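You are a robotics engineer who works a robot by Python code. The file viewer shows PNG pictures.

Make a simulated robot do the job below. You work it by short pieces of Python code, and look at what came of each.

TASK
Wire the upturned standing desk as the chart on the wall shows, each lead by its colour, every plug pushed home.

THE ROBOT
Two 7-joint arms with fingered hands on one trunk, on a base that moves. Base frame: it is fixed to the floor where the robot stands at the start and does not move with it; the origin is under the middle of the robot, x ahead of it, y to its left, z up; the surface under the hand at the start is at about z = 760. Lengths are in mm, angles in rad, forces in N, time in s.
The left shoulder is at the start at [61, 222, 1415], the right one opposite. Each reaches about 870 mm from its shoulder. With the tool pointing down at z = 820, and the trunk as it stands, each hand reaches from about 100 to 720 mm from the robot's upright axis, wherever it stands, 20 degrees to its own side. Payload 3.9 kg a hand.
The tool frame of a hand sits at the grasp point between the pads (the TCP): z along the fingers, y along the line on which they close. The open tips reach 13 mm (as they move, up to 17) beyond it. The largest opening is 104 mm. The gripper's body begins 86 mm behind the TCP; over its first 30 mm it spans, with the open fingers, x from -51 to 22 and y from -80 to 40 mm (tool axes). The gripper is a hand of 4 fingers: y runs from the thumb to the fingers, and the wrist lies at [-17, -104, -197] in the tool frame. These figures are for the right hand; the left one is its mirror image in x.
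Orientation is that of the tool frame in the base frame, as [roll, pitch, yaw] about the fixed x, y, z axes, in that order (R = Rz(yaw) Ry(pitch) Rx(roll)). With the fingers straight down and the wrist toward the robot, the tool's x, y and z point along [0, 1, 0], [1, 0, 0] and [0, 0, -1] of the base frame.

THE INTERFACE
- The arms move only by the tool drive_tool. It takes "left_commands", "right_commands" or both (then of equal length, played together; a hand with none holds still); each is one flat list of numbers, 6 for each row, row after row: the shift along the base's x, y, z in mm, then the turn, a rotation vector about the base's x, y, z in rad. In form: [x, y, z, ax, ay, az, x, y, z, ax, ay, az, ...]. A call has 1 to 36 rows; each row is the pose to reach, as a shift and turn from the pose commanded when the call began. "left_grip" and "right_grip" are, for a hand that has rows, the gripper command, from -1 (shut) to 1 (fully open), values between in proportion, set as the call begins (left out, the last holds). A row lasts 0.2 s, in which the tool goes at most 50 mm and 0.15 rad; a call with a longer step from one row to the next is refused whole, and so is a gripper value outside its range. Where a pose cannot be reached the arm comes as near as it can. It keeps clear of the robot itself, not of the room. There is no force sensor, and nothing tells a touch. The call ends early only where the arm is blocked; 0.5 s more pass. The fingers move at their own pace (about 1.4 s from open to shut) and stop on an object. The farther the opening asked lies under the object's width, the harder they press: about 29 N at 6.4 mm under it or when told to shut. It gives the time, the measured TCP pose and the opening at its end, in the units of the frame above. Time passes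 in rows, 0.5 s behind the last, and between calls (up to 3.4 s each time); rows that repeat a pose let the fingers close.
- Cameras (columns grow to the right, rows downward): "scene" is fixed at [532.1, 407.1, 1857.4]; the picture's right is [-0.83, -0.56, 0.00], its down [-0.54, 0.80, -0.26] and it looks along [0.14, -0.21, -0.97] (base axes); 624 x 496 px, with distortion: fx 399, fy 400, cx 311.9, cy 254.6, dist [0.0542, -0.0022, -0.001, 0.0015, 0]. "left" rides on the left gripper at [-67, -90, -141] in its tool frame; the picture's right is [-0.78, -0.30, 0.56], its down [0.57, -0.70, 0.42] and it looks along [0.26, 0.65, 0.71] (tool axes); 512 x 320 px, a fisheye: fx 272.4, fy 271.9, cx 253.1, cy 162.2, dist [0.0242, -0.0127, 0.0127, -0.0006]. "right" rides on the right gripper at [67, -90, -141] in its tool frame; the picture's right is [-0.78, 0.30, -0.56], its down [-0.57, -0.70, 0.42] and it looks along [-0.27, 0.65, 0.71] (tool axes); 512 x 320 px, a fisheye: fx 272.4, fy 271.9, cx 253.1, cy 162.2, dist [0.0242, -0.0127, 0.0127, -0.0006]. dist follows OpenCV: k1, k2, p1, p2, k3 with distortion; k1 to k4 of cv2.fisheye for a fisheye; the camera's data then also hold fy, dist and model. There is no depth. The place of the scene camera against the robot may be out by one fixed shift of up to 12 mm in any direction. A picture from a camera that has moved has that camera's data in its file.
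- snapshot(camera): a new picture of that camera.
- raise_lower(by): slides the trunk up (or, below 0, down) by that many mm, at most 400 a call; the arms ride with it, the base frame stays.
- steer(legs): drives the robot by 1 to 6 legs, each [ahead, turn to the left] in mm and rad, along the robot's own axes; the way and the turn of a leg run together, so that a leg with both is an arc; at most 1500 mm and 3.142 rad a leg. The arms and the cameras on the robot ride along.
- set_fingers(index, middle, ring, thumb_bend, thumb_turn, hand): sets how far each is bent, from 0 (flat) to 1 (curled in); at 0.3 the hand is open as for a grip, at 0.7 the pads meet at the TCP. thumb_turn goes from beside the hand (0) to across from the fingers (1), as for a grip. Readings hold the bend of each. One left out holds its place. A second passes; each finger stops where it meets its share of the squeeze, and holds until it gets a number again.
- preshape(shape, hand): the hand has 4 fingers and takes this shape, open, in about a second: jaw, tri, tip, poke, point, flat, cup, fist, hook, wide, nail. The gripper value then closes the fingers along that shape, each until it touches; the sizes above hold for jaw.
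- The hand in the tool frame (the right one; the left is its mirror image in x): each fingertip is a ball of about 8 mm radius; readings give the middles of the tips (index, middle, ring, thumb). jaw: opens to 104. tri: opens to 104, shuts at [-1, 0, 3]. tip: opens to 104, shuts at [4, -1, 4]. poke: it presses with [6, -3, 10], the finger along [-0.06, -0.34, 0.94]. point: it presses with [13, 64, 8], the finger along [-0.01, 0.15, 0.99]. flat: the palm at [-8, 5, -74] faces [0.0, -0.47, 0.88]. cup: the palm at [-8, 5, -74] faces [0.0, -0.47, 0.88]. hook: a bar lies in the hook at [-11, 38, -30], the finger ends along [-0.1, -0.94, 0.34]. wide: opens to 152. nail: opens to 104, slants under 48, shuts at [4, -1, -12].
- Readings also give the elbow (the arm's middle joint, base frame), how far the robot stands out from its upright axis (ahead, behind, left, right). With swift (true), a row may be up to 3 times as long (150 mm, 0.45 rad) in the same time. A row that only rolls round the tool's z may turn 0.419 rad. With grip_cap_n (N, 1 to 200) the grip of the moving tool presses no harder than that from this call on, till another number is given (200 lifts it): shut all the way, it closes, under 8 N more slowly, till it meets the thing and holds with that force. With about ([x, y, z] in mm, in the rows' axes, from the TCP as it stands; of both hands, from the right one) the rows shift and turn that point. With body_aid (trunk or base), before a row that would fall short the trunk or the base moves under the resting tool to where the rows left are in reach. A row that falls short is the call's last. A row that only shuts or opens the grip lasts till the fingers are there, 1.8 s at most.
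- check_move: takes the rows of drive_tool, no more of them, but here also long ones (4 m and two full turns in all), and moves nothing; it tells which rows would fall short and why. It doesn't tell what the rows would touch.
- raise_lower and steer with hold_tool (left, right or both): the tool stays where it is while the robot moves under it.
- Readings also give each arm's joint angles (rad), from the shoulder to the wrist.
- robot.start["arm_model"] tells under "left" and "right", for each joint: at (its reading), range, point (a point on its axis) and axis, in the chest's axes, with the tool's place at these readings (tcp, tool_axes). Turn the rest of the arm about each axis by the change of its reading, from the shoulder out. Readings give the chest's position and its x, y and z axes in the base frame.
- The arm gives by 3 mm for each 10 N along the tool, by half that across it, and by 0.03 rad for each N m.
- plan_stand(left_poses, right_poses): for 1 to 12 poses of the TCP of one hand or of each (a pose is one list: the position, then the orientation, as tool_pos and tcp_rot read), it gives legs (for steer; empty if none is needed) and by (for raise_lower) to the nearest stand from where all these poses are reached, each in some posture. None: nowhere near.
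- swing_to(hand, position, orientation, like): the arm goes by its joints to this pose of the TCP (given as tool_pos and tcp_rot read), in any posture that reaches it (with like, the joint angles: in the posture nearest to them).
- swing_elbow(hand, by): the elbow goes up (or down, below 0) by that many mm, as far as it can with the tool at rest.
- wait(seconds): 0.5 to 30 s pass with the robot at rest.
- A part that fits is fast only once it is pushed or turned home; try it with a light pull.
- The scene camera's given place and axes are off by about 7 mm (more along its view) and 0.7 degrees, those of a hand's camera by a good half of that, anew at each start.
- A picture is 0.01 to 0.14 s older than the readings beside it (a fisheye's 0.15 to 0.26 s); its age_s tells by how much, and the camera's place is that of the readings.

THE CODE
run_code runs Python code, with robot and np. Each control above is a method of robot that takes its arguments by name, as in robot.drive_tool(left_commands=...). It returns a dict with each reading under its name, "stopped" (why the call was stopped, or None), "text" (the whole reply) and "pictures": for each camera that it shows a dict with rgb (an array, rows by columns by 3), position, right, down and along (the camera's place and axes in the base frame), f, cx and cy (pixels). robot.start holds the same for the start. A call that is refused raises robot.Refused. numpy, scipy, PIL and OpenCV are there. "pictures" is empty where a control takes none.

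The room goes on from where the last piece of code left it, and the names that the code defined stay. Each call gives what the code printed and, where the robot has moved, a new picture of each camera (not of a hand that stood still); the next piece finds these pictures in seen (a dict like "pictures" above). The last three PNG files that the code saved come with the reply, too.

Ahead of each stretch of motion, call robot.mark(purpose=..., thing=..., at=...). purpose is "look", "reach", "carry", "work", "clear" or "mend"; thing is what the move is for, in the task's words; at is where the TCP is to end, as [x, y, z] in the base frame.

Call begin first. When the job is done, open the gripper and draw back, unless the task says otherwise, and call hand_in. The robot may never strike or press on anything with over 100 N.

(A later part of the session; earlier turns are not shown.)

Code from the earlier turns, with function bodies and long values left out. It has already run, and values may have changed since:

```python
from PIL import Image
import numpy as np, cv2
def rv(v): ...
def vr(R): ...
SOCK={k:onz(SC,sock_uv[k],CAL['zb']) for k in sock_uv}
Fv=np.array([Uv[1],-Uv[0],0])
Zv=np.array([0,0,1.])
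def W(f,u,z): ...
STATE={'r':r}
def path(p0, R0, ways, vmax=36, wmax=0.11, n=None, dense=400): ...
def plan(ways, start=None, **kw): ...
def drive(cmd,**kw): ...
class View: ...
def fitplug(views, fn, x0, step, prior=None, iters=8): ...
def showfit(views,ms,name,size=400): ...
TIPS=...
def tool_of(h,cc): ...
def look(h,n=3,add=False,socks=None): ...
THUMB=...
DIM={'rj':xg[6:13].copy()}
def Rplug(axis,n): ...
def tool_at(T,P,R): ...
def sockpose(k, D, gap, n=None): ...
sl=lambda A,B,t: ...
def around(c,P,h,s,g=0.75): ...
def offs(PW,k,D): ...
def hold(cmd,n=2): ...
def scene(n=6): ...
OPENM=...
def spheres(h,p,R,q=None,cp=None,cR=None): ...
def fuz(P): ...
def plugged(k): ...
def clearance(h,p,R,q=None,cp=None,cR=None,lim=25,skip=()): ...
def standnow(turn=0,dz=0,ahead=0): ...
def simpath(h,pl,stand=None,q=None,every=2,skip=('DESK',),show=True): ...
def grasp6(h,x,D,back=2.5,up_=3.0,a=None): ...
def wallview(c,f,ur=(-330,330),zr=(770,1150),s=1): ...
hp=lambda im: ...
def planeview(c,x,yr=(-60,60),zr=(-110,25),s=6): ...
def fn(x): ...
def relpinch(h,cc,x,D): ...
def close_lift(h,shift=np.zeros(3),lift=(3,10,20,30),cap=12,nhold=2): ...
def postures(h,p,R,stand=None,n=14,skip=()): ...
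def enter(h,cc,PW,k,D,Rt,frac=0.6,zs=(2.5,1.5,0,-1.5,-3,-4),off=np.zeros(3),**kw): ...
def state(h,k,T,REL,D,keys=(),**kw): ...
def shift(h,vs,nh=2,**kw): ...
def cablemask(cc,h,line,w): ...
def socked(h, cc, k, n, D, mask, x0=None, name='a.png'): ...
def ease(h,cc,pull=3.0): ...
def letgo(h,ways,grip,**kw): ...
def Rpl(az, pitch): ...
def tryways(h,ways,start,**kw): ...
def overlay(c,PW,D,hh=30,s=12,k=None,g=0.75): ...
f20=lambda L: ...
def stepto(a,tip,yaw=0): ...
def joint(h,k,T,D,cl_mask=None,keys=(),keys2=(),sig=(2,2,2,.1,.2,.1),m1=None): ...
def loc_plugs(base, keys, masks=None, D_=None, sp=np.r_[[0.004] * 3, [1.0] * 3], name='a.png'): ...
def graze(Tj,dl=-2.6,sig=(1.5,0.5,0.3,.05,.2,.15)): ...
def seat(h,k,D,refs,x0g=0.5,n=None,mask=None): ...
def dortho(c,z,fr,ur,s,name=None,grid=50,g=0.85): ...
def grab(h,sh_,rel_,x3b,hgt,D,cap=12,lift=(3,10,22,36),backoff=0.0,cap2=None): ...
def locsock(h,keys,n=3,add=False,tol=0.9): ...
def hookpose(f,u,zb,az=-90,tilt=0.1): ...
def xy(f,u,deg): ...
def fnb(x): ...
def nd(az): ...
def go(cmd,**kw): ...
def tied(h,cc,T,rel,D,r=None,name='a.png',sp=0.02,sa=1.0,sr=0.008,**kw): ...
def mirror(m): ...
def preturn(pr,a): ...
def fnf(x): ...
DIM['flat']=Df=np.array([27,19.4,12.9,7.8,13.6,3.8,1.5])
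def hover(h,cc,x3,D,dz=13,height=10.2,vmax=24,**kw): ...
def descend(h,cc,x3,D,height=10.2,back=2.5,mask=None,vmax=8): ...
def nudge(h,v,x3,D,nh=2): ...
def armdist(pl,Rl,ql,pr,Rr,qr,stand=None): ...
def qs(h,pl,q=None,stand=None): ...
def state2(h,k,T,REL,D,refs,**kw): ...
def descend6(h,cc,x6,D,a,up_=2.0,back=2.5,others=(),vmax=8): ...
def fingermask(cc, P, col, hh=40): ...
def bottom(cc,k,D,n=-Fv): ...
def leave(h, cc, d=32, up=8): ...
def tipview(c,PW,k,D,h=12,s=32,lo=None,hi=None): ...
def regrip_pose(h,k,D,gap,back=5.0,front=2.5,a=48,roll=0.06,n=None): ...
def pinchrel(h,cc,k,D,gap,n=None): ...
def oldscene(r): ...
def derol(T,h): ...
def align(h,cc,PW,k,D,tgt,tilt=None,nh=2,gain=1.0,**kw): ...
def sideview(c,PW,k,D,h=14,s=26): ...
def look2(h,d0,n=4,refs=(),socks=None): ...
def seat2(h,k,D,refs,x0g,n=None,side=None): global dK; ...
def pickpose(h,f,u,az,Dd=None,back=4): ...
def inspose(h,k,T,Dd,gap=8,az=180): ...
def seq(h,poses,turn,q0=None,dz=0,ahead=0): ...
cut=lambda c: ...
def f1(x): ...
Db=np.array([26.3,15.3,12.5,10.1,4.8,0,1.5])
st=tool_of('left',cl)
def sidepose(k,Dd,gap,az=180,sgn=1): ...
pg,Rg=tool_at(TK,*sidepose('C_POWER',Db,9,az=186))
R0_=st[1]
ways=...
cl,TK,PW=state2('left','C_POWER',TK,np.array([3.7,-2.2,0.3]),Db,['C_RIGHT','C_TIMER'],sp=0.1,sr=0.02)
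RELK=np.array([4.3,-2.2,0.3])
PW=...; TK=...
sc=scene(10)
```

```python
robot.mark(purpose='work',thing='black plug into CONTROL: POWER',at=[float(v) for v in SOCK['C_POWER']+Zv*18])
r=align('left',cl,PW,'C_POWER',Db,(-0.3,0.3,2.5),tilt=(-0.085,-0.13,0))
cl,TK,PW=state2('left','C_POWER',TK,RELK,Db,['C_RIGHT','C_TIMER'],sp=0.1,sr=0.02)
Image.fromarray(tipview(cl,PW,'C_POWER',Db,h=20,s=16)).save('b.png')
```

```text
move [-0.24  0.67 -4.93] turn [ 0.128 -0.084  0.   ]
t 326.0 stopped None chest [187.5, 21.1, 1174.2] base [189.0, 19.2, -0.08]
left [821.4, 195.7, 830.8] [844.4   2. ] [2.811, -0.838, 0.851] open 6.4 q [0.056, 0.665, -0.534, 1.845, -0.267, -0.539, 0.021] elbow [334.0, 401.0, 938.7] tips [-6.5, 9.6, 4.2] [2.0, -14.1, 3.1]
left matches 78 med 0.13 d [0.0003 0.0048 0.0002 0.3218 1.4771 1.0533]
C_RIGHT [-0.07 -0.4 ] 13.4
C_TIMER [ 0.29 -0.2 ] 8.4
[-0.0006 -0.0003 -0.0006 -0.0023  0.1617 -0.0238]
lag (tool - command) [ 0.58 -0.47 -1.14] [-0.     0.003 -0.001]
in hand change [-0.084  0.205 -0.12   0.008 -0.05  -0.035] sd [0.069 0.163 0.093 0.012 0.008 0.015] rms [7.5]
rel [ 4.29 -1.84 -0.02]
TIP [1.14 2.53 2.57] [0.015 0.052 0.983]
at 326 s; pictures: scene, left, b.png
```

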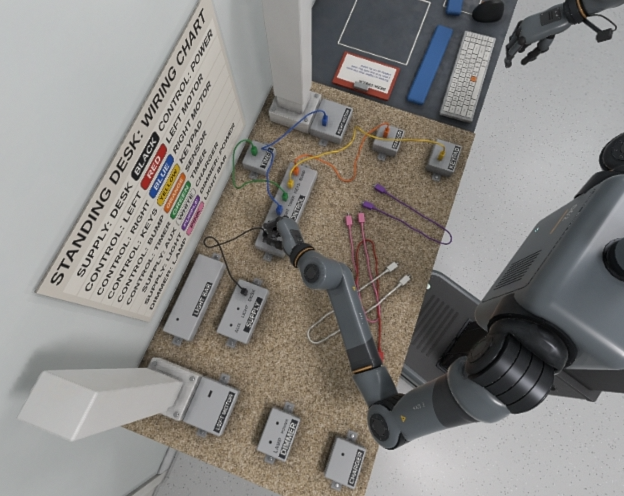

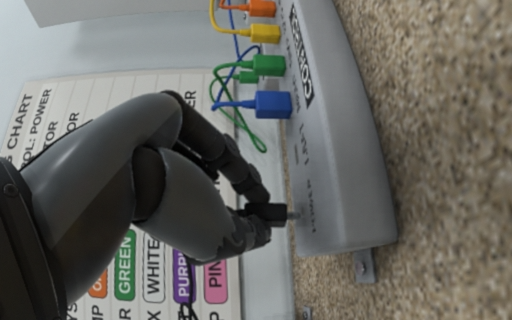

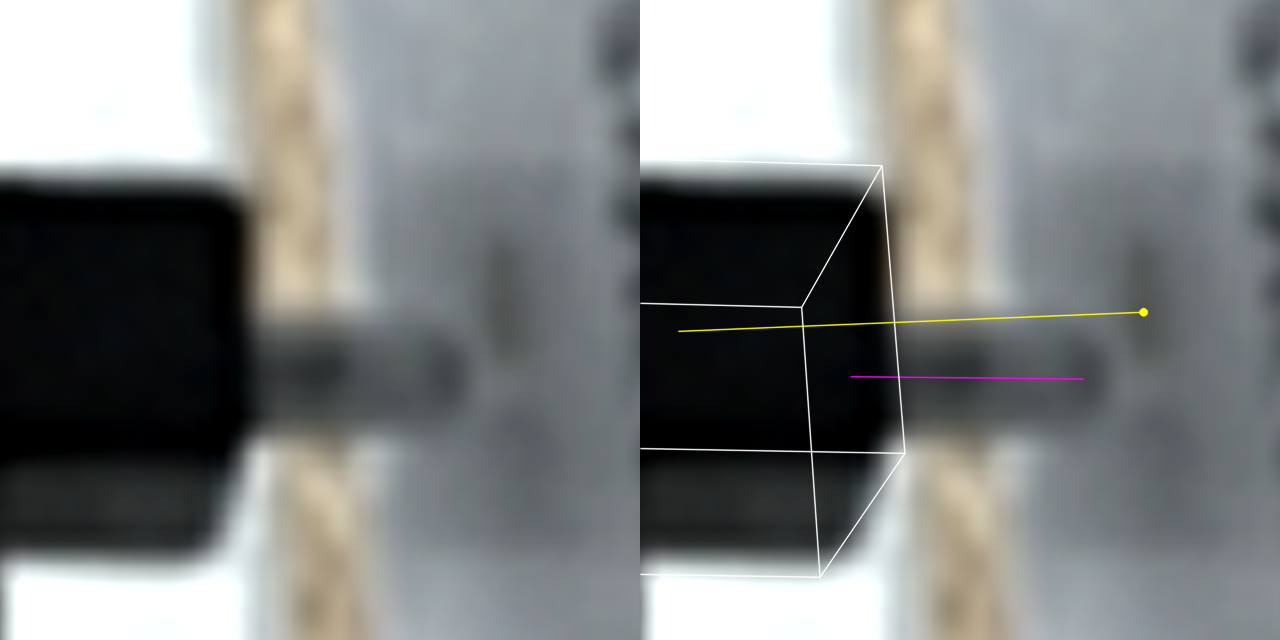

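```python
r=align('left',cl,PW,'C_POWER',Db,(0,0.1,1.8),tilt=(0.0,0.03,0),nh=1)
cl,TK,PW=state2('left','C_POWER',TK,RELK,Db,['C_RIGHT','C_TIMER'],sp=0.1,sr=0.02)
Image.fromarray(tipview(cl,PW,'C_POWER',Db,h=20,s=16)).save('b.png')
```

```text
move [-1.14 -1.47 -0.68] turn [-0.03  0.    0.  ]
t 327.0 stopped None chest [187.5, 21.0, 1174.2] base [189.0, 19.2, -0.08]
left [822.4, 193.7, 830.4] [844.9  -0.1] [2.774, -0.818, 0.875] open 6.4 q [0.044, 0.648, -0.52, 1.84, -0.274, -0.513, 0.035] elbow [331.2, 396.4, 936.7] tips [-6.5, 9.6, 4.2] [2.0, -14.1, 3.1]
left matches 76 med 0.14 d [-0.0014  0.0051  0.0001  0.8041  0.8515  0.1974]
C_RIGHT [-0.08 -0.27] 13.3
C_TIMER [ 0.24 -0.21] 8.8
[-0.0005 -0.0002 -0.0005  0.0074  0.1101 -0.    ]
lag (tool - command) [ 0.93 -1.42 -1.11] [-0.003  0.005 -0.001]
in hand change [-0.155  0.113 -0.332  0.015 -0.004 -0.006] sd [0.069 0.166 0.099 0.011 0.008 0.014] rms [7.1]
rel [ 4.16 -2.06 -0.01]
TIP [ 0.66 -0.79  1.96] [0.019 0.024 0.986]
at 327 s; pictures: scene, b.png
```

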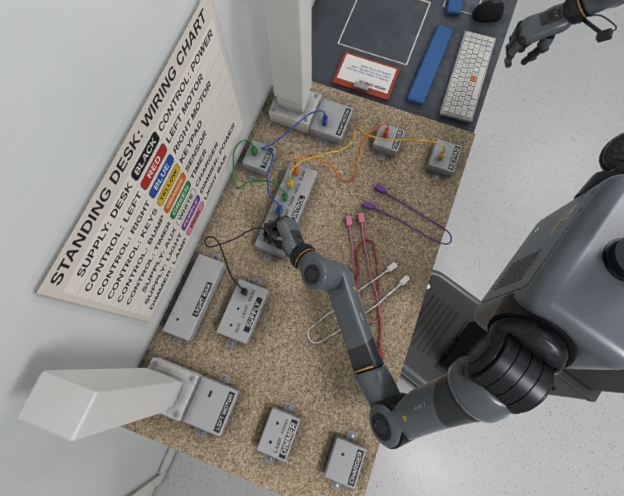

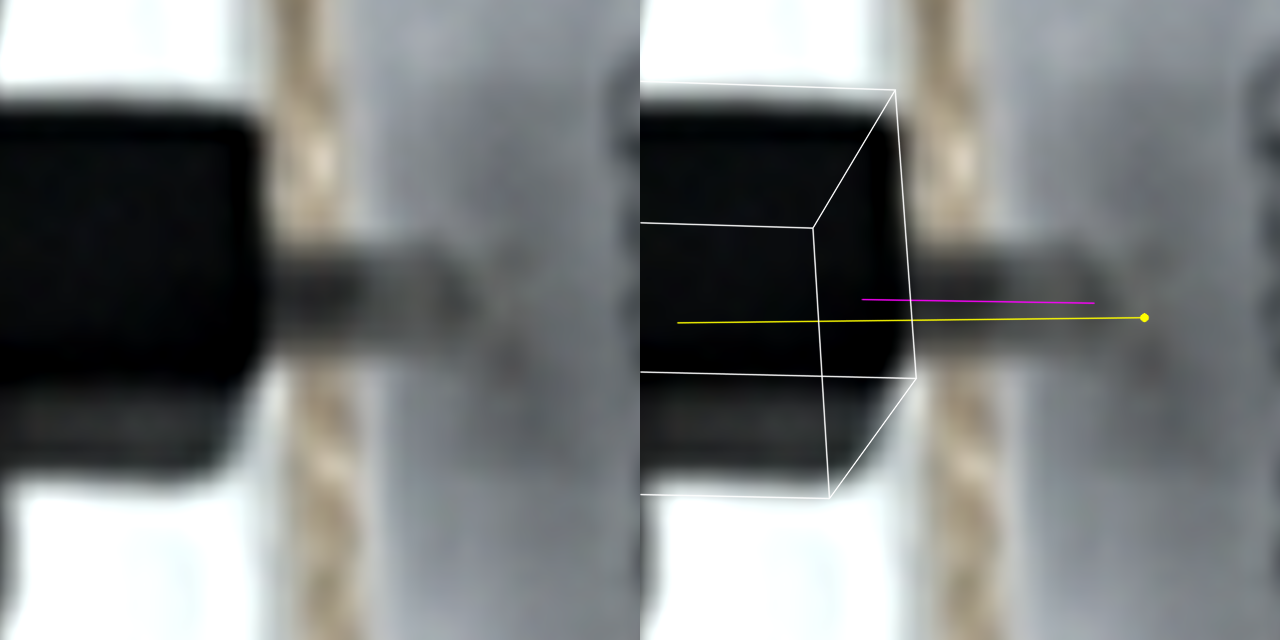

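```python
r=shift('left',[W(-0.4,0.6,-2),W(-0.3,0.8,-4.5),W(0,1.0,-6.5)],nh=1)
cl,TK,PW=state2('left','C_POWER',TK,RELK,Db,['C_RIGHT','C_TIMER'],sp=0.1,sr=0.02)
Image.fromarray(tipview(cl,PW,'C_POWER',Db,h=20,s=16)).save('b.png')
```

```text
t 328.3 stopped None chest [187.2, 20.7, 1174.2] base [189.0, 19.2, -0.08]
left [821.6, 191.8, 824.2] [843.7  -1.8] [2.769, -0.82, 0.879] open 6.3 q [0.038, 0.632, -0.518, 1.822, -0.291, -0.496, 0.037] elbow [327.9, 391.7, 932.0] tips [-6.8, 7.6, 3.2] [3.1, -11.8, 2.6]
left matches 73 med 0.15 d [ 0.0009  0.0049 -0.0005 -0.1046  1.0011 -0.0791]
C_RIGHT [-0.24 -0.44] 13.9
C_TIMER [ 0.09 -0.28] 8.7
[-0.0008  0.0002 -0.0004  0.0723  0.1785 -0.0125]
lag (tool - command) [ 0.27 -3.22  0.2 ] [-0.004  0.001 -0.003]
in hand change [-0.465  0.089  0.023 -0.015 -0.067 -0.002] sd [0.072 0.17  0.079 0.011 0.006 0.011] rms [7.1]
rel [ 3.85 -2.11  0.03]
TIP [-0.23  0.02 -2.  ] [0.018 0.089 0.991]
at 328 s; pictures: scene, left, b.png
```

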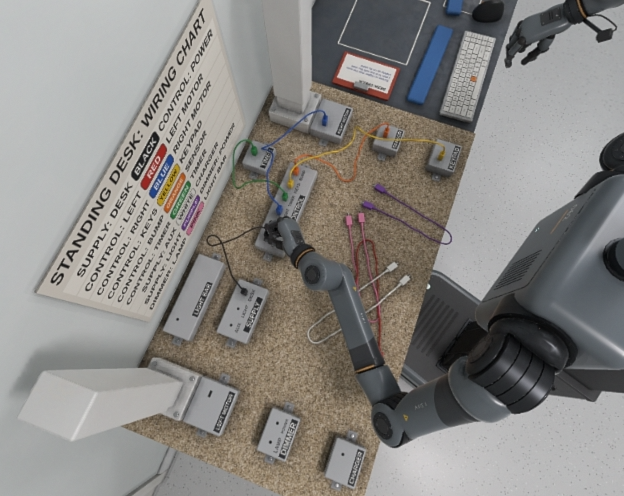

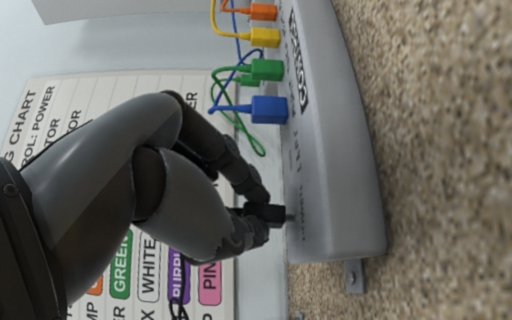

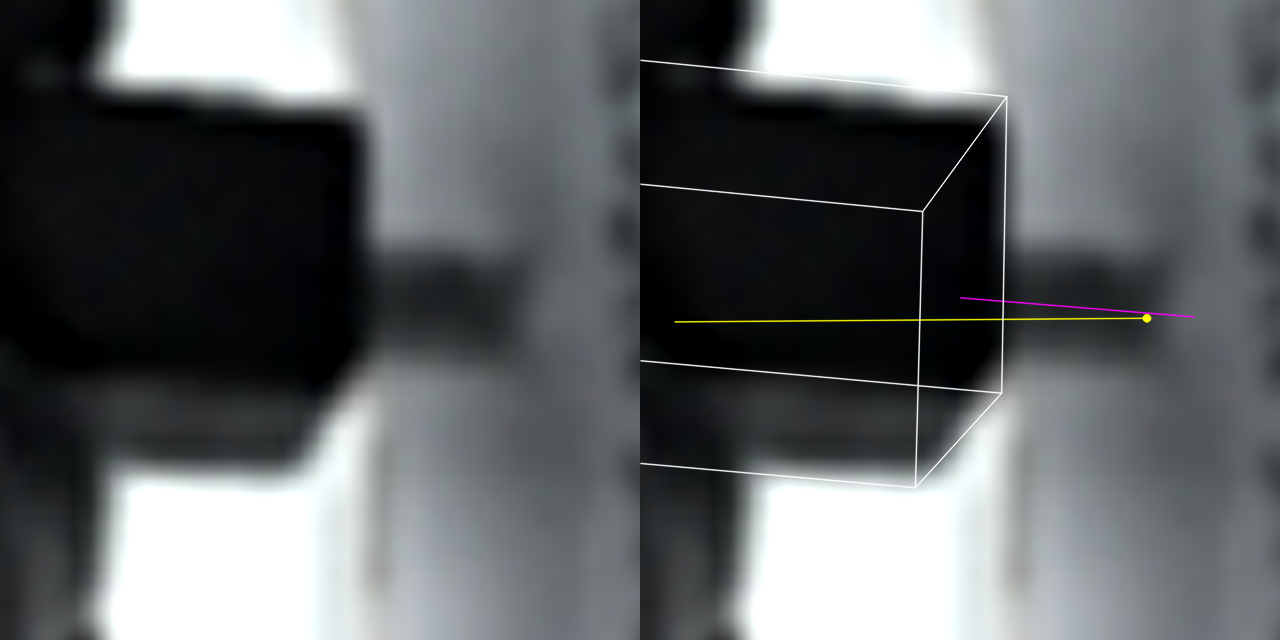

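```python
r=shift('left',[W(0.3,2.2,-1),W(0.8,3.5,-4),W(1.5,4.5,-8)],nh=1,grip_cap_n=20)
cl,TK,PW=state2('left','C_POWER',TK,RELK,Db,['C_RIGHT','C_TIMER'],sp=0.1,sr=0.02)
Image.fromarray(tipview(cl,PW,'C_POWER',Db,h=24,s=14)).save('b.png');pinchrel('left',cl,'C_POWER',Db,0)
```

```text
t 329.3 stopped None chest [186.4, 20.6, 1175.3] base [189.0, 19.2, -0.082]
left [821.3, 193.9, 822.7] [843.9   0.3] [2.756, -0.82, 0.884] open 4.8 q [0.03, 0.623, -0.51, 1.808, -0.304, -0.468, 0.038] elbow [322.9, 391.1, 929.1] tips [-6.8, 7.6, 3.2] [3.9, -10.9, 2.1]
left matches 71 med 0.15 d [-0.0014  0.0061 -0.0005  0.5978  0.3124  1.0973]
C_RIGHT [-0.16 -0.29] 13.6
C_TIMER [ 0.14 -0.15] 8.3
[-0.0004  0.     -0.0004  0.0413  0.1184 -0.0181]
lag (tool - command) [-1.13 -6.9   5.77] [-0.01  -0.003 -0.006]
in hand change [-1.037  0.073 -0.625 -0.002  0.001  0.009] sd [0.069 0.178 0.081 0.014 0.006 0.014] rms [7.2]
rel [ 3.24 -2.16 -0.33]
TIP [ 0.02 -0.11 -3.33] [0.014 0.082 0.994]
index [ -1.8 -12.6  21.1] thumb [-3.2  8.4 25. ]
at 329 s; pictures: scene, b.png
```

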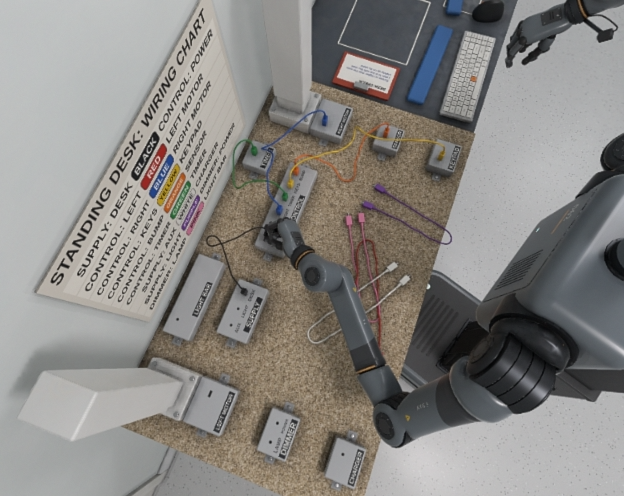

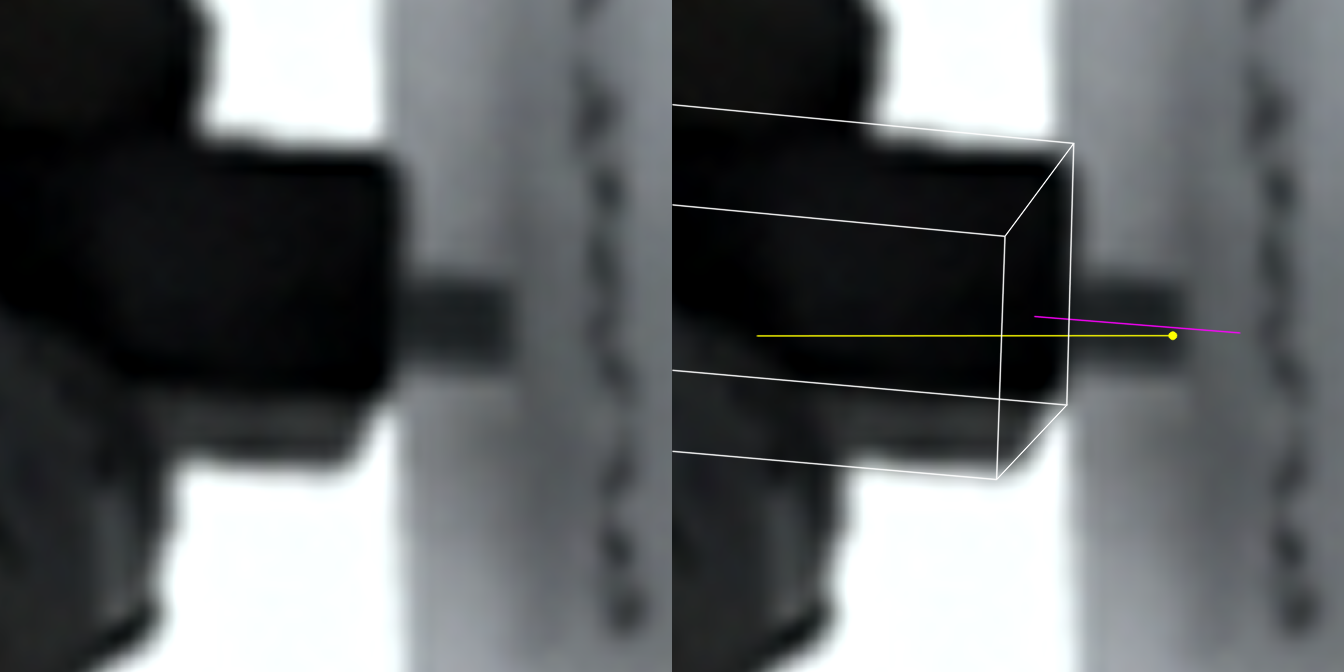

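```python
r=shift('left',[W(0.4,2.5,-1),W(1.4,4.5,-4.5),W(2.5,6.3,-9)],nh=1,grip_cap_n=24)
cl,TK,PW=state2('left','C_POWER',TK,np.array([3.2,-2.2,0]),Db,['C_RIGHT','C_TIMER'],sp=0.1,sr=0.02)
Image.fromarray(tipview(cl,PW,'C_POWER',Db,h=24,s=14)).save('b.png');pinchrel('left',cl,'C_POWER',Db,0)
```

```text
t 330.5 stopped None chest [186.5, 20.4, 1173.7] base [189.0, 19.2, -0.082]
left [821.8, 196.9, 819.5] [845.1   3.1] [2.743, -0.821, 0.89] open 4.7 q [0.021, 0.618, -0.499, 1.791, -0.309, -0.435, 0.042] elbow [323.5, 387.4, 934.2] tips [-8.3, 9.8, 3.5] [5.0, -8.3, 0.9]
left matches 71 med 0.15 d [0.0012 0.0041 0.0004 0.0413 0.3722 0.5225]
C_RIGHT [-0.22 -0.26] 14.6
C_TIMER [ 0.04 -0.21] 10.5
[-0.0005  0.0002 -0.0003  0.074   0.1029  0.0077]
lag (tool - command) [ -2.61 -10.3   11.27] [-0.018 -0.01  -0.012]
in hand change [-1.301  0.025  0.683 -0.004  0.054  0.087] sd [0.124 0.174 0.099 0.015 0.008 0.021] rms [8.0]
rel [ 1.66 -2.33  0.77]
TIP [-0.4  -0.26 -4.67] [-0.064  0.016  0.999]
index [ -0.6 -12.3  17. ] thumb [-1.6  9.3 23.6]
at 331 s; pictures: scene, left, b.png
```

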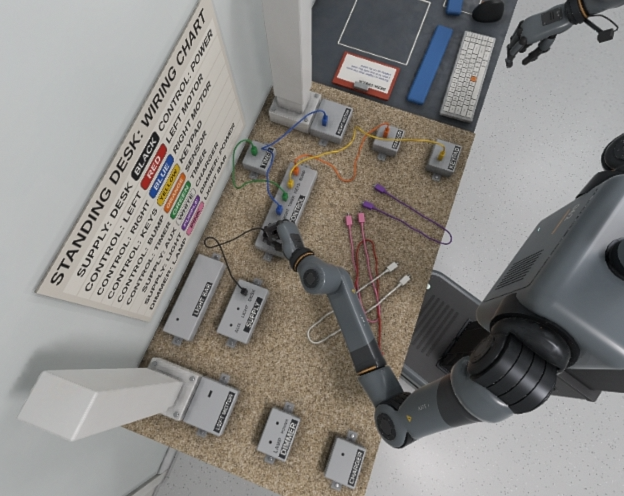

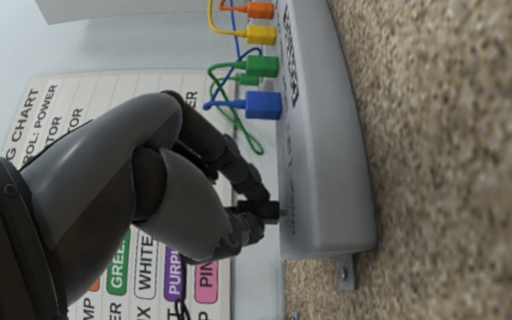

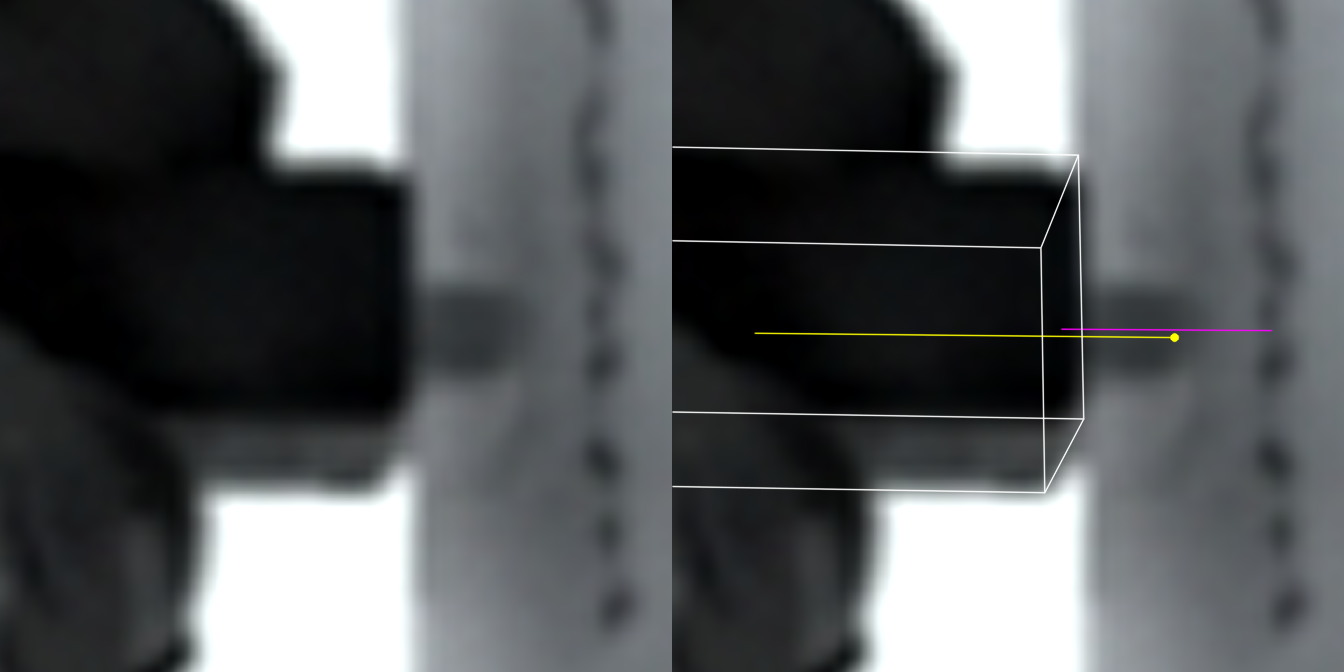

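```python
r=shift('left',[W(0,0,0),W(0.2,1.2,-2),W(0.5,2.6,-4.5)],nh=1,grip_cap_n=30)
cl,TK,PW=state2('left','C_POWER',TK,np.array([1.5,-2.2,0.4]),Db,['C_RIGHT','C_TIMER'],sp=0.1,sr=0.02)
Image.fromarray(tipview(cl,PW,'C_POWER',Db,h=24,s=14)).save('b.png');pinchrel('left',cl,'C_POWER',Db,0)
```

```text
t 331.5 stopped None chest [186.2, 19.9, 1173.8] base [189.0, 19.2, -0.08]
left [822.6, 196.7, 815.6] [845.8   2.7] [2.737, -0.816, 0.891] open 4.5 q [0.016, 0.611, -0.494, 1.78, -0.316, -0.419, 0.042] elbow [320.5, 389.9, 931.4] tips [-8.3, 9.8, 3.5] [7.2, -7.6, 0.0]
left matches 70 med 0.18 d [-0.0013  0.0041  0.0014  0.3703  0.7661 -0.244 ]
C_RIGHT [-0.15 -0.43] 14.5
C_TIMER [ 0.22 -0.06] 10.2
[-0.0004 -0.0001 -0.0006  0.0338  0.1683 -0.0517]
lag (tool - command) [ -3.59 -12.13  12.64] [-0.021 -0.011 -0.012]
in hand change [-1.515  0.155 -0.755 -0.002 -0.059  0.02 ] sd [0.173 0.175 0.092 0.017 0.009 0.026] rms [7.7]
rel [-0.08 -2.04 -0.36]
TIP [-1.14  0.68 -4.85] [-0.085  0.071  0.997]
index [ -1.1 -11.6  13.9] thumb [-1.3 10.2 22.8]
at 332 s; pictures: scene, b.png
```

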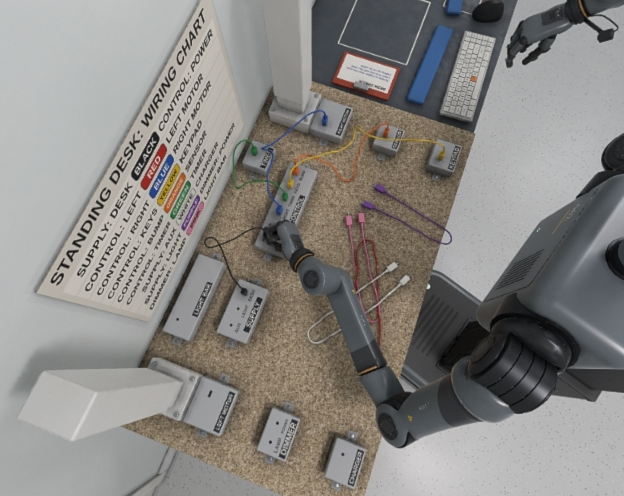

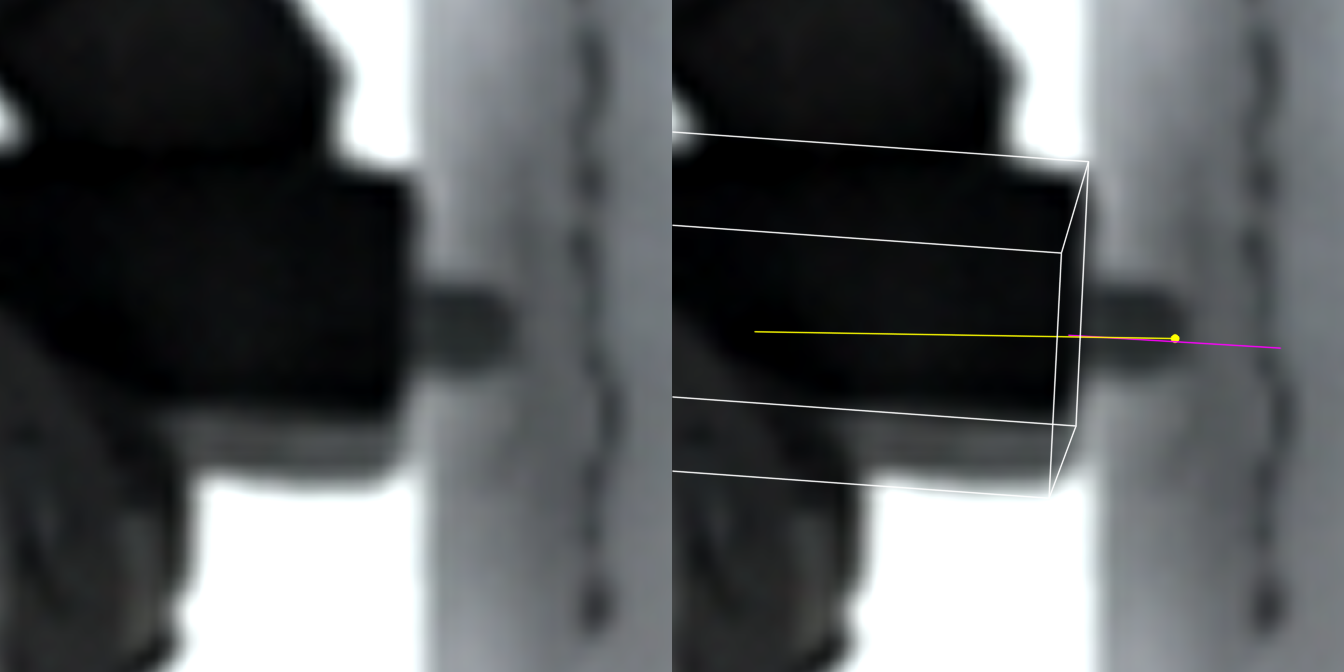

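```python
robot.mark(purpose='mend',thing='black plug in CONTROL: POWER, new grip at its top',at=[float(v) for v in SOCK['C_POWER']+Zv*35])
FREE=W(0.7,-1.2,-1.0)
p2,R2=tool_of('left',cl);pc_,Rc_=STATE['cmd']
pr_,Rr_=regrip_pose('left','C_POWER',Db,5.2,back=Db[0]/2+3.0,front=0.3,a=46,roll=0.08,n=nd(183))
print(np.round(fuz(pr_-p2),1),np.round(fuz(vr(Rr_@Rc_.T)),3),TIPS['left'])
for t in ((-7,9,4),(1,-13,3)): print(np.round(fuz(pr_+Rr_@np.array(t)-SOCK['C_POWER']),1))
print(clearance('left',pr_,Rr_,lim=40))
e=(p2-pc_-FREE);dp=pr_-FREE-pc_;w=vr(Rr_@Rc_.T)
drive({'left_commands':[float(v) for q in (e*0.5,e*0.95) for v in np.r_[q,0,0,0]]});dp=dp-e*0.95
rows=[np.zeros(6),np.zeros(6),np.r_[dp*0.4,w*0.4],np.r_[dp*0.85,w*0.85],np.r_[dp,w],np.r_[dp,w]]
r=drive({'left_commands':[float(v) for q in rows for v in q]},left_grip=-0.6);STATE['cmd']=(pr_-FREE,Rr_)
cl,xs=seat('left','C_POWER',Db,['C_RIGHT','C_TIMER'],x0g=5,n=nd(93),mask=OPENM['left']);pinchrel('left',cl,'C_POWER',Db,0)
```

```text
[ 2.6  0.7 20. ] [-0.036  0.07  -0.192] (array([-7.5, 15. ,  3.7]), array([ -0.3, -15.7,   3. ]))
[-0.1 -9.9 34.4]
[ 0.3 13.5 34.8]
{'CONTROL': ('th1', 24)}
t 332.3 stopped None chest [187.0, 20.6, 1173.2] base [189.0, 19.2, -0.078]
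left [820.3, 194.9, 815.9] [843.1   1.5] [2.762, -0.815, 0.887] open 4.1 q [0.026, 0.618, -0.51, 1.801, -0.304, -0.466, 0.038] elbow [326.0, 391.9, 931.2] tips [-8.3, 9.8, 3.5] [7.2, -7.6, 0.0]
t 334.7 stopped None chest [188.3, 22.5, 1174.7] base [189.0, 19.2, -0.08]
left [824.4, 198.2, 836.5] [847.9   3.8] [2.779, -0.74, 0.681] open 23.4 q [0.134, 0.929, -0.618, 1.864, 0.056, -0.33, 0.012] elbow [356.6, 451.3, 992.8] tips [-7.9, 16.3, 4.0] [1.2, -18.4, 2.4]
left matches 95 med 0.13 d [-0.0009  0.0041  0.0013  1.3913  0.5081  0.1905]
C_RIGHT [ 0.02 -0.5 ] 11.0
C_TIMER [ 0.13 -0.04] 8.8
[-0.0004 -0.0002 -0.0001 -0.0206  0.1805 -0.0515]
gap 5.86 rest [ 0.099  0.048  0.009  0.031 -0.046] rms 8.5
lag [ 1.07 -1.89 -0.94]
index [  1.1 -17.8  35.7] thumb [-0.7 18.  34. ]
at 335 s; pictures: scene, left, a.png, b.png
```

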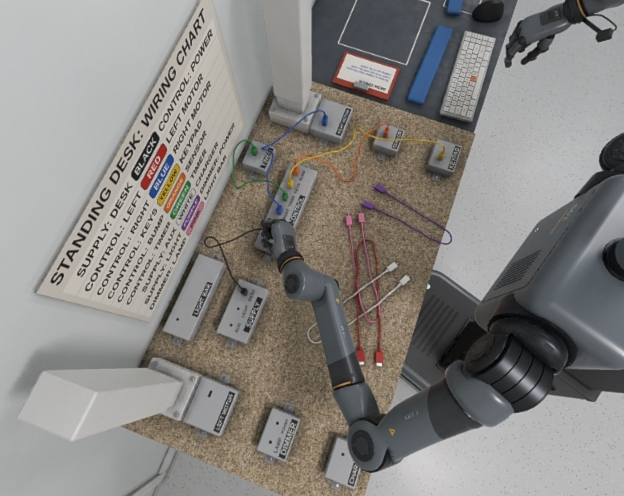

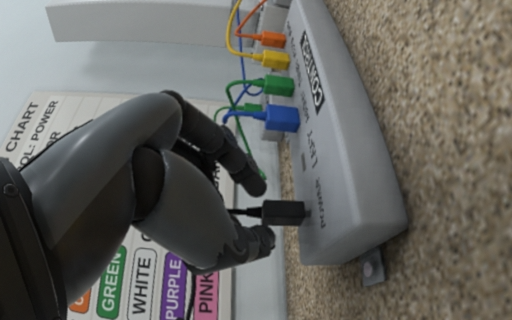

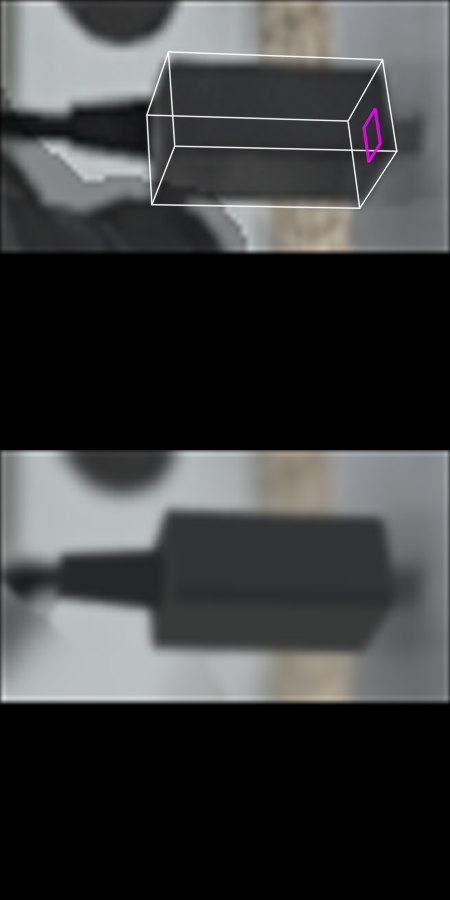

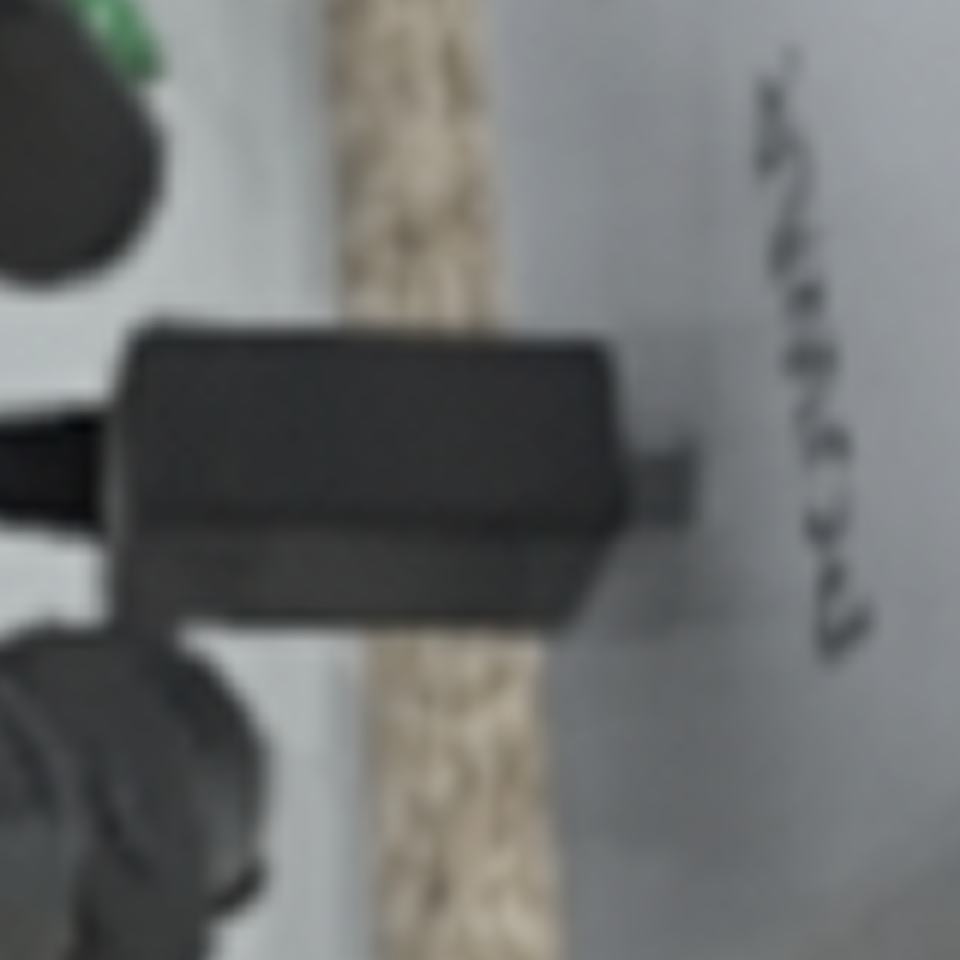

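```python
robot.mark(purpose='work',thing='black plug into CONTROL: POWER',at=[float(v) for v in SOCK['C_POWER']+Zv*30])
r=shift('left',[W(0,0,0),W(0,0,0),W(0,0,0),W(0.3,1.5,-3.5),W(1.0,3.5,-7),W(1.8,5.5,-10.5)],nh=1,left_grip=-1,grip_cap_n=22)
cl,xs=seat('left','C_POWER',Db,['C_RIGHT','C_TIMER'],x0g=3,n=nd(93));pinchrel('left',cl,'C_POWER',Db,0)
```

```text
t 337.4 stopped None chest [185.9, 20.1, 1174.4] base [188.9, 19.2, -0.08]
left [821.5, 200.6, 835.1] [845.6   6.8] [2.759, -0.745, 0.689] open 2.3 q [0.119, 0.92, -0.607, 1.852, 0.045, -0.3, 0.009] elbow [349.1, 448.0, 990.4] tips [-7.2, 6.4, 3.6] [0.9, -9.2, 1.9]
left matches 88 med 0.13 d [-0.0007  0.0042 -0.0004  1.223   0.769   1.3032]
C_RIGHT [ 0.02 -0.41] 10.8
C_TIMER [0.05 0.  ] 7.9
[-0.0003 -0.0001  0.     -0.0145  0.1436 -0.0456]
gap 1.63 rest [ 0.021 -0.04   0.064  0.033  0.124] rms 6.6
lag [-2.29 -5.31  8.62]
index [-2.2 -6.1 33.1] thumb [-1.  11.3 35.5]
at 337 s; pictures: scene, left, a.png, b.png
```

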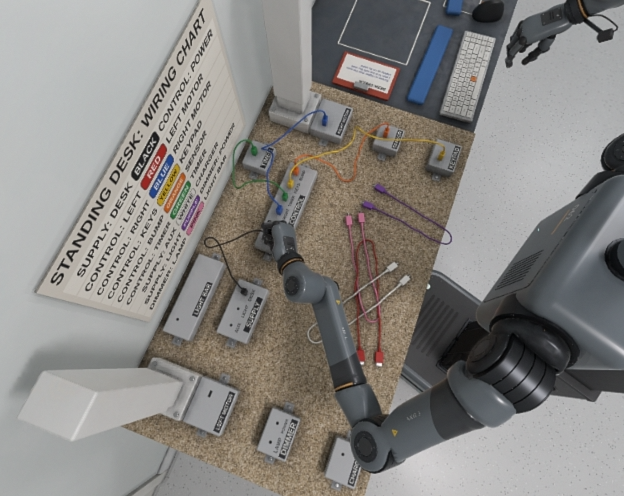

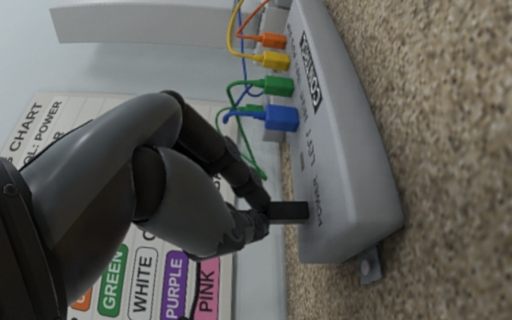

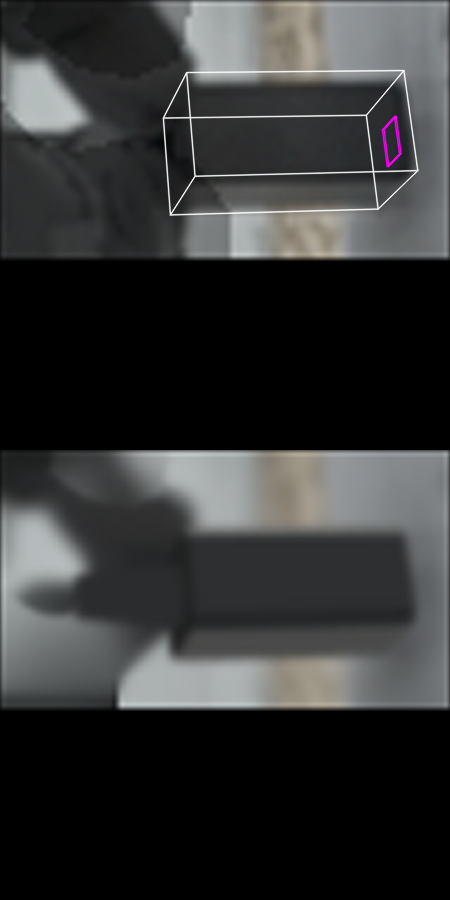

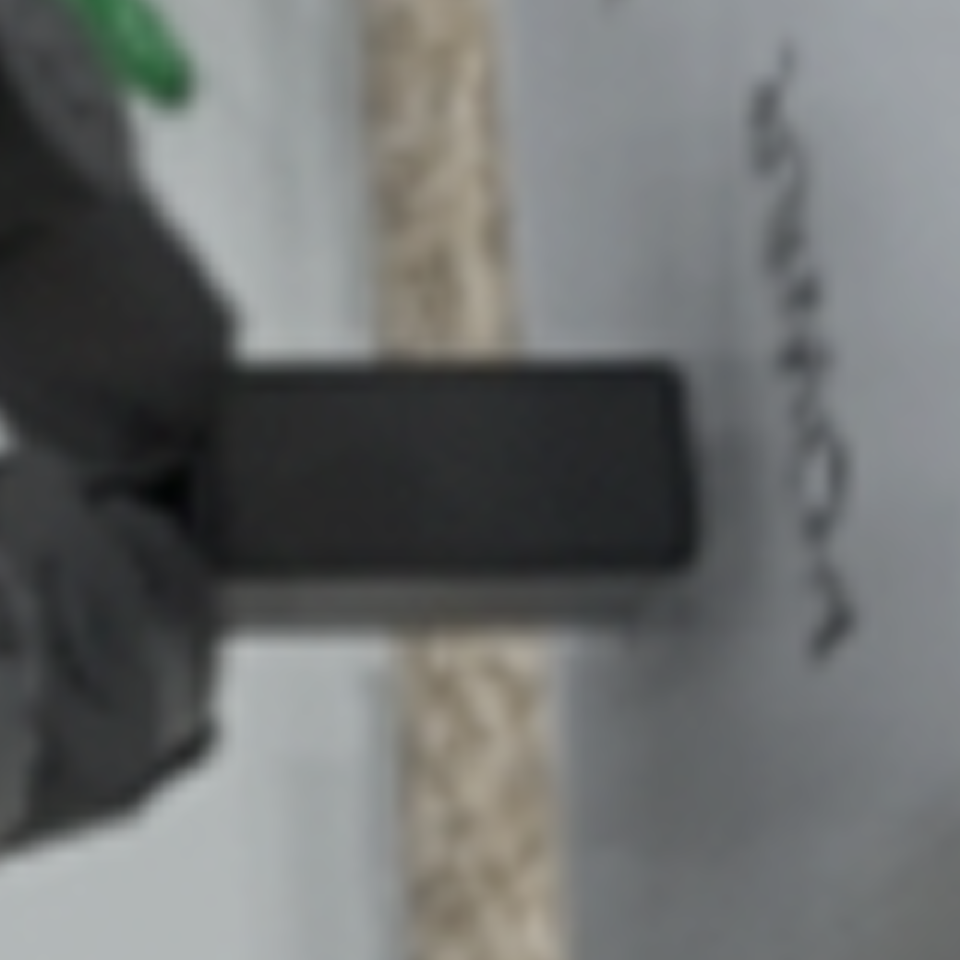

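```python
for az in (100,110,120):
    xs=socked('left',cl,'C_POWER',nd(az),Db,THUMB['left'],x0=np.array([0.8,0,0,0,0,0.]),name='a.png' if az==110 else None)
xs=socked('left',cl,'C_RIGHT',-Fv,Df,OPENM['left'],name=None)
```

```text
gap 1.55 rest [ 0.041 -0.068  0.058  0.041  0.241] rms 6.8
gap 1.59 rest [ 0.039 -0.132  0.06   0.038  0.4  ] rms 7.2
gap 1.38 rest [ 0.209  0.27   0.032  0.063 -0.674] rms 7.9
gap 0.41 rest [-0.02  -0.126  0.012  0.012  0.011] rms 8.1
at 337 s; pictures: a.png
```

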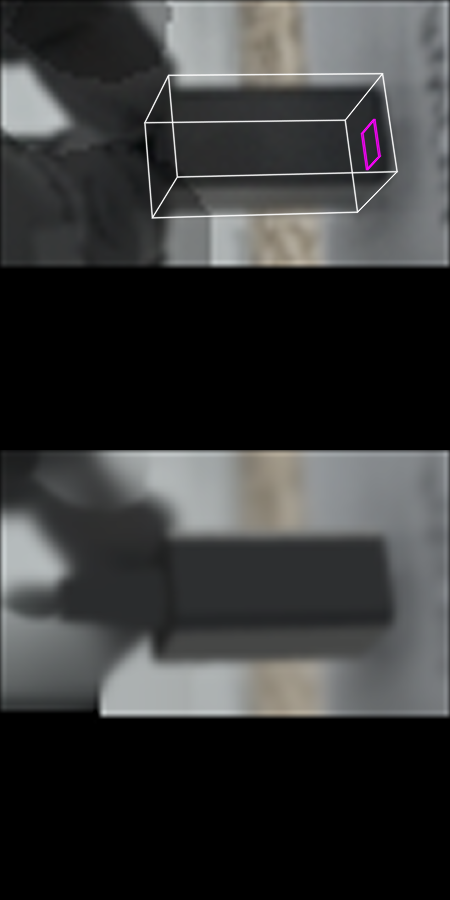

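```python
def sockdims(cc,k,az,D0,mask,x0g=0.6,sg=(1.0,2.5,2.5),name='a.png'):
    R0=Rplug(-Zv,nd(az))
    def f1(x):
        Dd=D0.copy();Dd[3]=0.2;Dd[:3]+=x[6:9]
        return (SOCK[k]+W(x[1],x[2],Dd[0]/2+x[0])+(rv([0,x[3],x[4]]@R0.T)-np.eye(3))@(Zv*Dd[0]/2),R0@rv([x[5],x[3],x[4]]),Dd)
    x0=np.r_[x0g,np.zeros(8)];v=[View(cc,*f1(x0),mask=mask,ss=4,pad=9)]
    x,sd=fitplug(v,lambda x:[f1(x)],x0,[.3,.3,.3,.02,.02,.03,.4,.4,.4],prior=lambda x:x/np.r_[5,.2,.2,.02,.02,.3,sg],iters=8)
    print('gap',round(x[0],2),'rest',np.round(x[1:6],3),'dims',np.round(f1(x)[2][:3],1),'sd',np.round(sd,2),'rms',round(float(v[0].rms),1))
    if name: showfit(v,[f1(x)],name,450)
    return x
Dk=np.array([26.0,12.2,12.2,10.1,4.8,0,1.5])
x=sockdims(cl,'C_POWER',75,Dk,THUMB['left'])
```

```text
gap 1.28 rest [ 0.161  0.324  0.059  0.027 -0.18 ] dims [26.7 13.9 12.5] sd [0.2  0.17 0.1  0.01 0.01 0.02 0.24 0.62 0.12] rms 5.4
at 337 s; pictures: a.png
```

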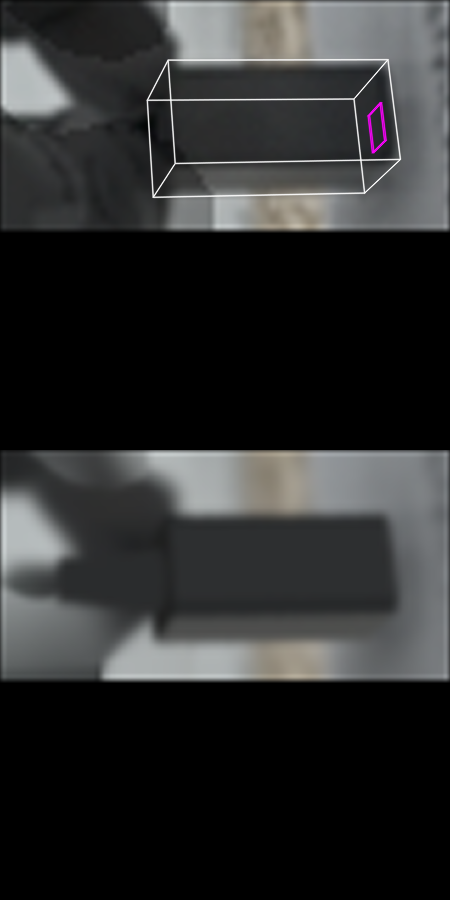

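```python
r=shift('left',[W(1.6,-1.0,-0.5),W(2.8,-0.6,-3)],nh=1)
cl=look('left');cl=loc_plugs(cl,['C_RIGHT','C_TIMER'],OPENM['left'],sp=np.r_[[0.002]*3,[0.4]*3])
Dk=np.array([26.7,15.0,12.6,10.1,4.8,0,1.5])
x=sockdims(cl,'C_POWER',85,Dk,THUMB['left'],sg=(0.3,1,0.5));pinchrel('left',cl,'C_POWER',Db,0);print('lag',np.round(fuz(tool_of('left',cl)[0]-STATE['cmd'][0]),2))
Image.fromarray(around(cl,SOCK['C_POWER']+Zv*12,40,12)).save('b.png')
```

```text
t 338.2 stopped None chest [184.1, 19.7, 1173.8] base [188.9, 19.2, -0.08]
left [824.7, 197.9, 835.6] [848.1   3.4] [2.754, -0.75, 0.692] open 2.5 q [0.127, 0.915, -0.613, 1.84, 0.045, -0.295, 0.007] elbow [352.7, 447.4, 989.5] tips [-7.2, 6.4, 3.6] [0.9, -9.2, 1.9]
left matches 87 med 0.11 d [-0.0005  0.0071 -0.0008  0.7303  0.7433 -0.3131]
C_RIGHT [-0.13 -0.71] 10.9
C_TIMER [ 0.1  -0.03] 7.9
[-0.0006 -0.     -0.0002  0.0287  0.2547 -0.0846]
gap 1.43 rest [0.19  0.126 0.03  0.022 0.011] dims [26.2 14.7 12.6] sd [0.18 0.17 0.1  0.01 0.01 0.02 0.19 0.67 0.14] rms 6.2
index [-0.8 -7.9 32.6] thumb [ 0.5  9.6 35. ]
lag [-3.64 -6.43 11.13]
at 338 s; pictures: scene, a.png, b.png
```

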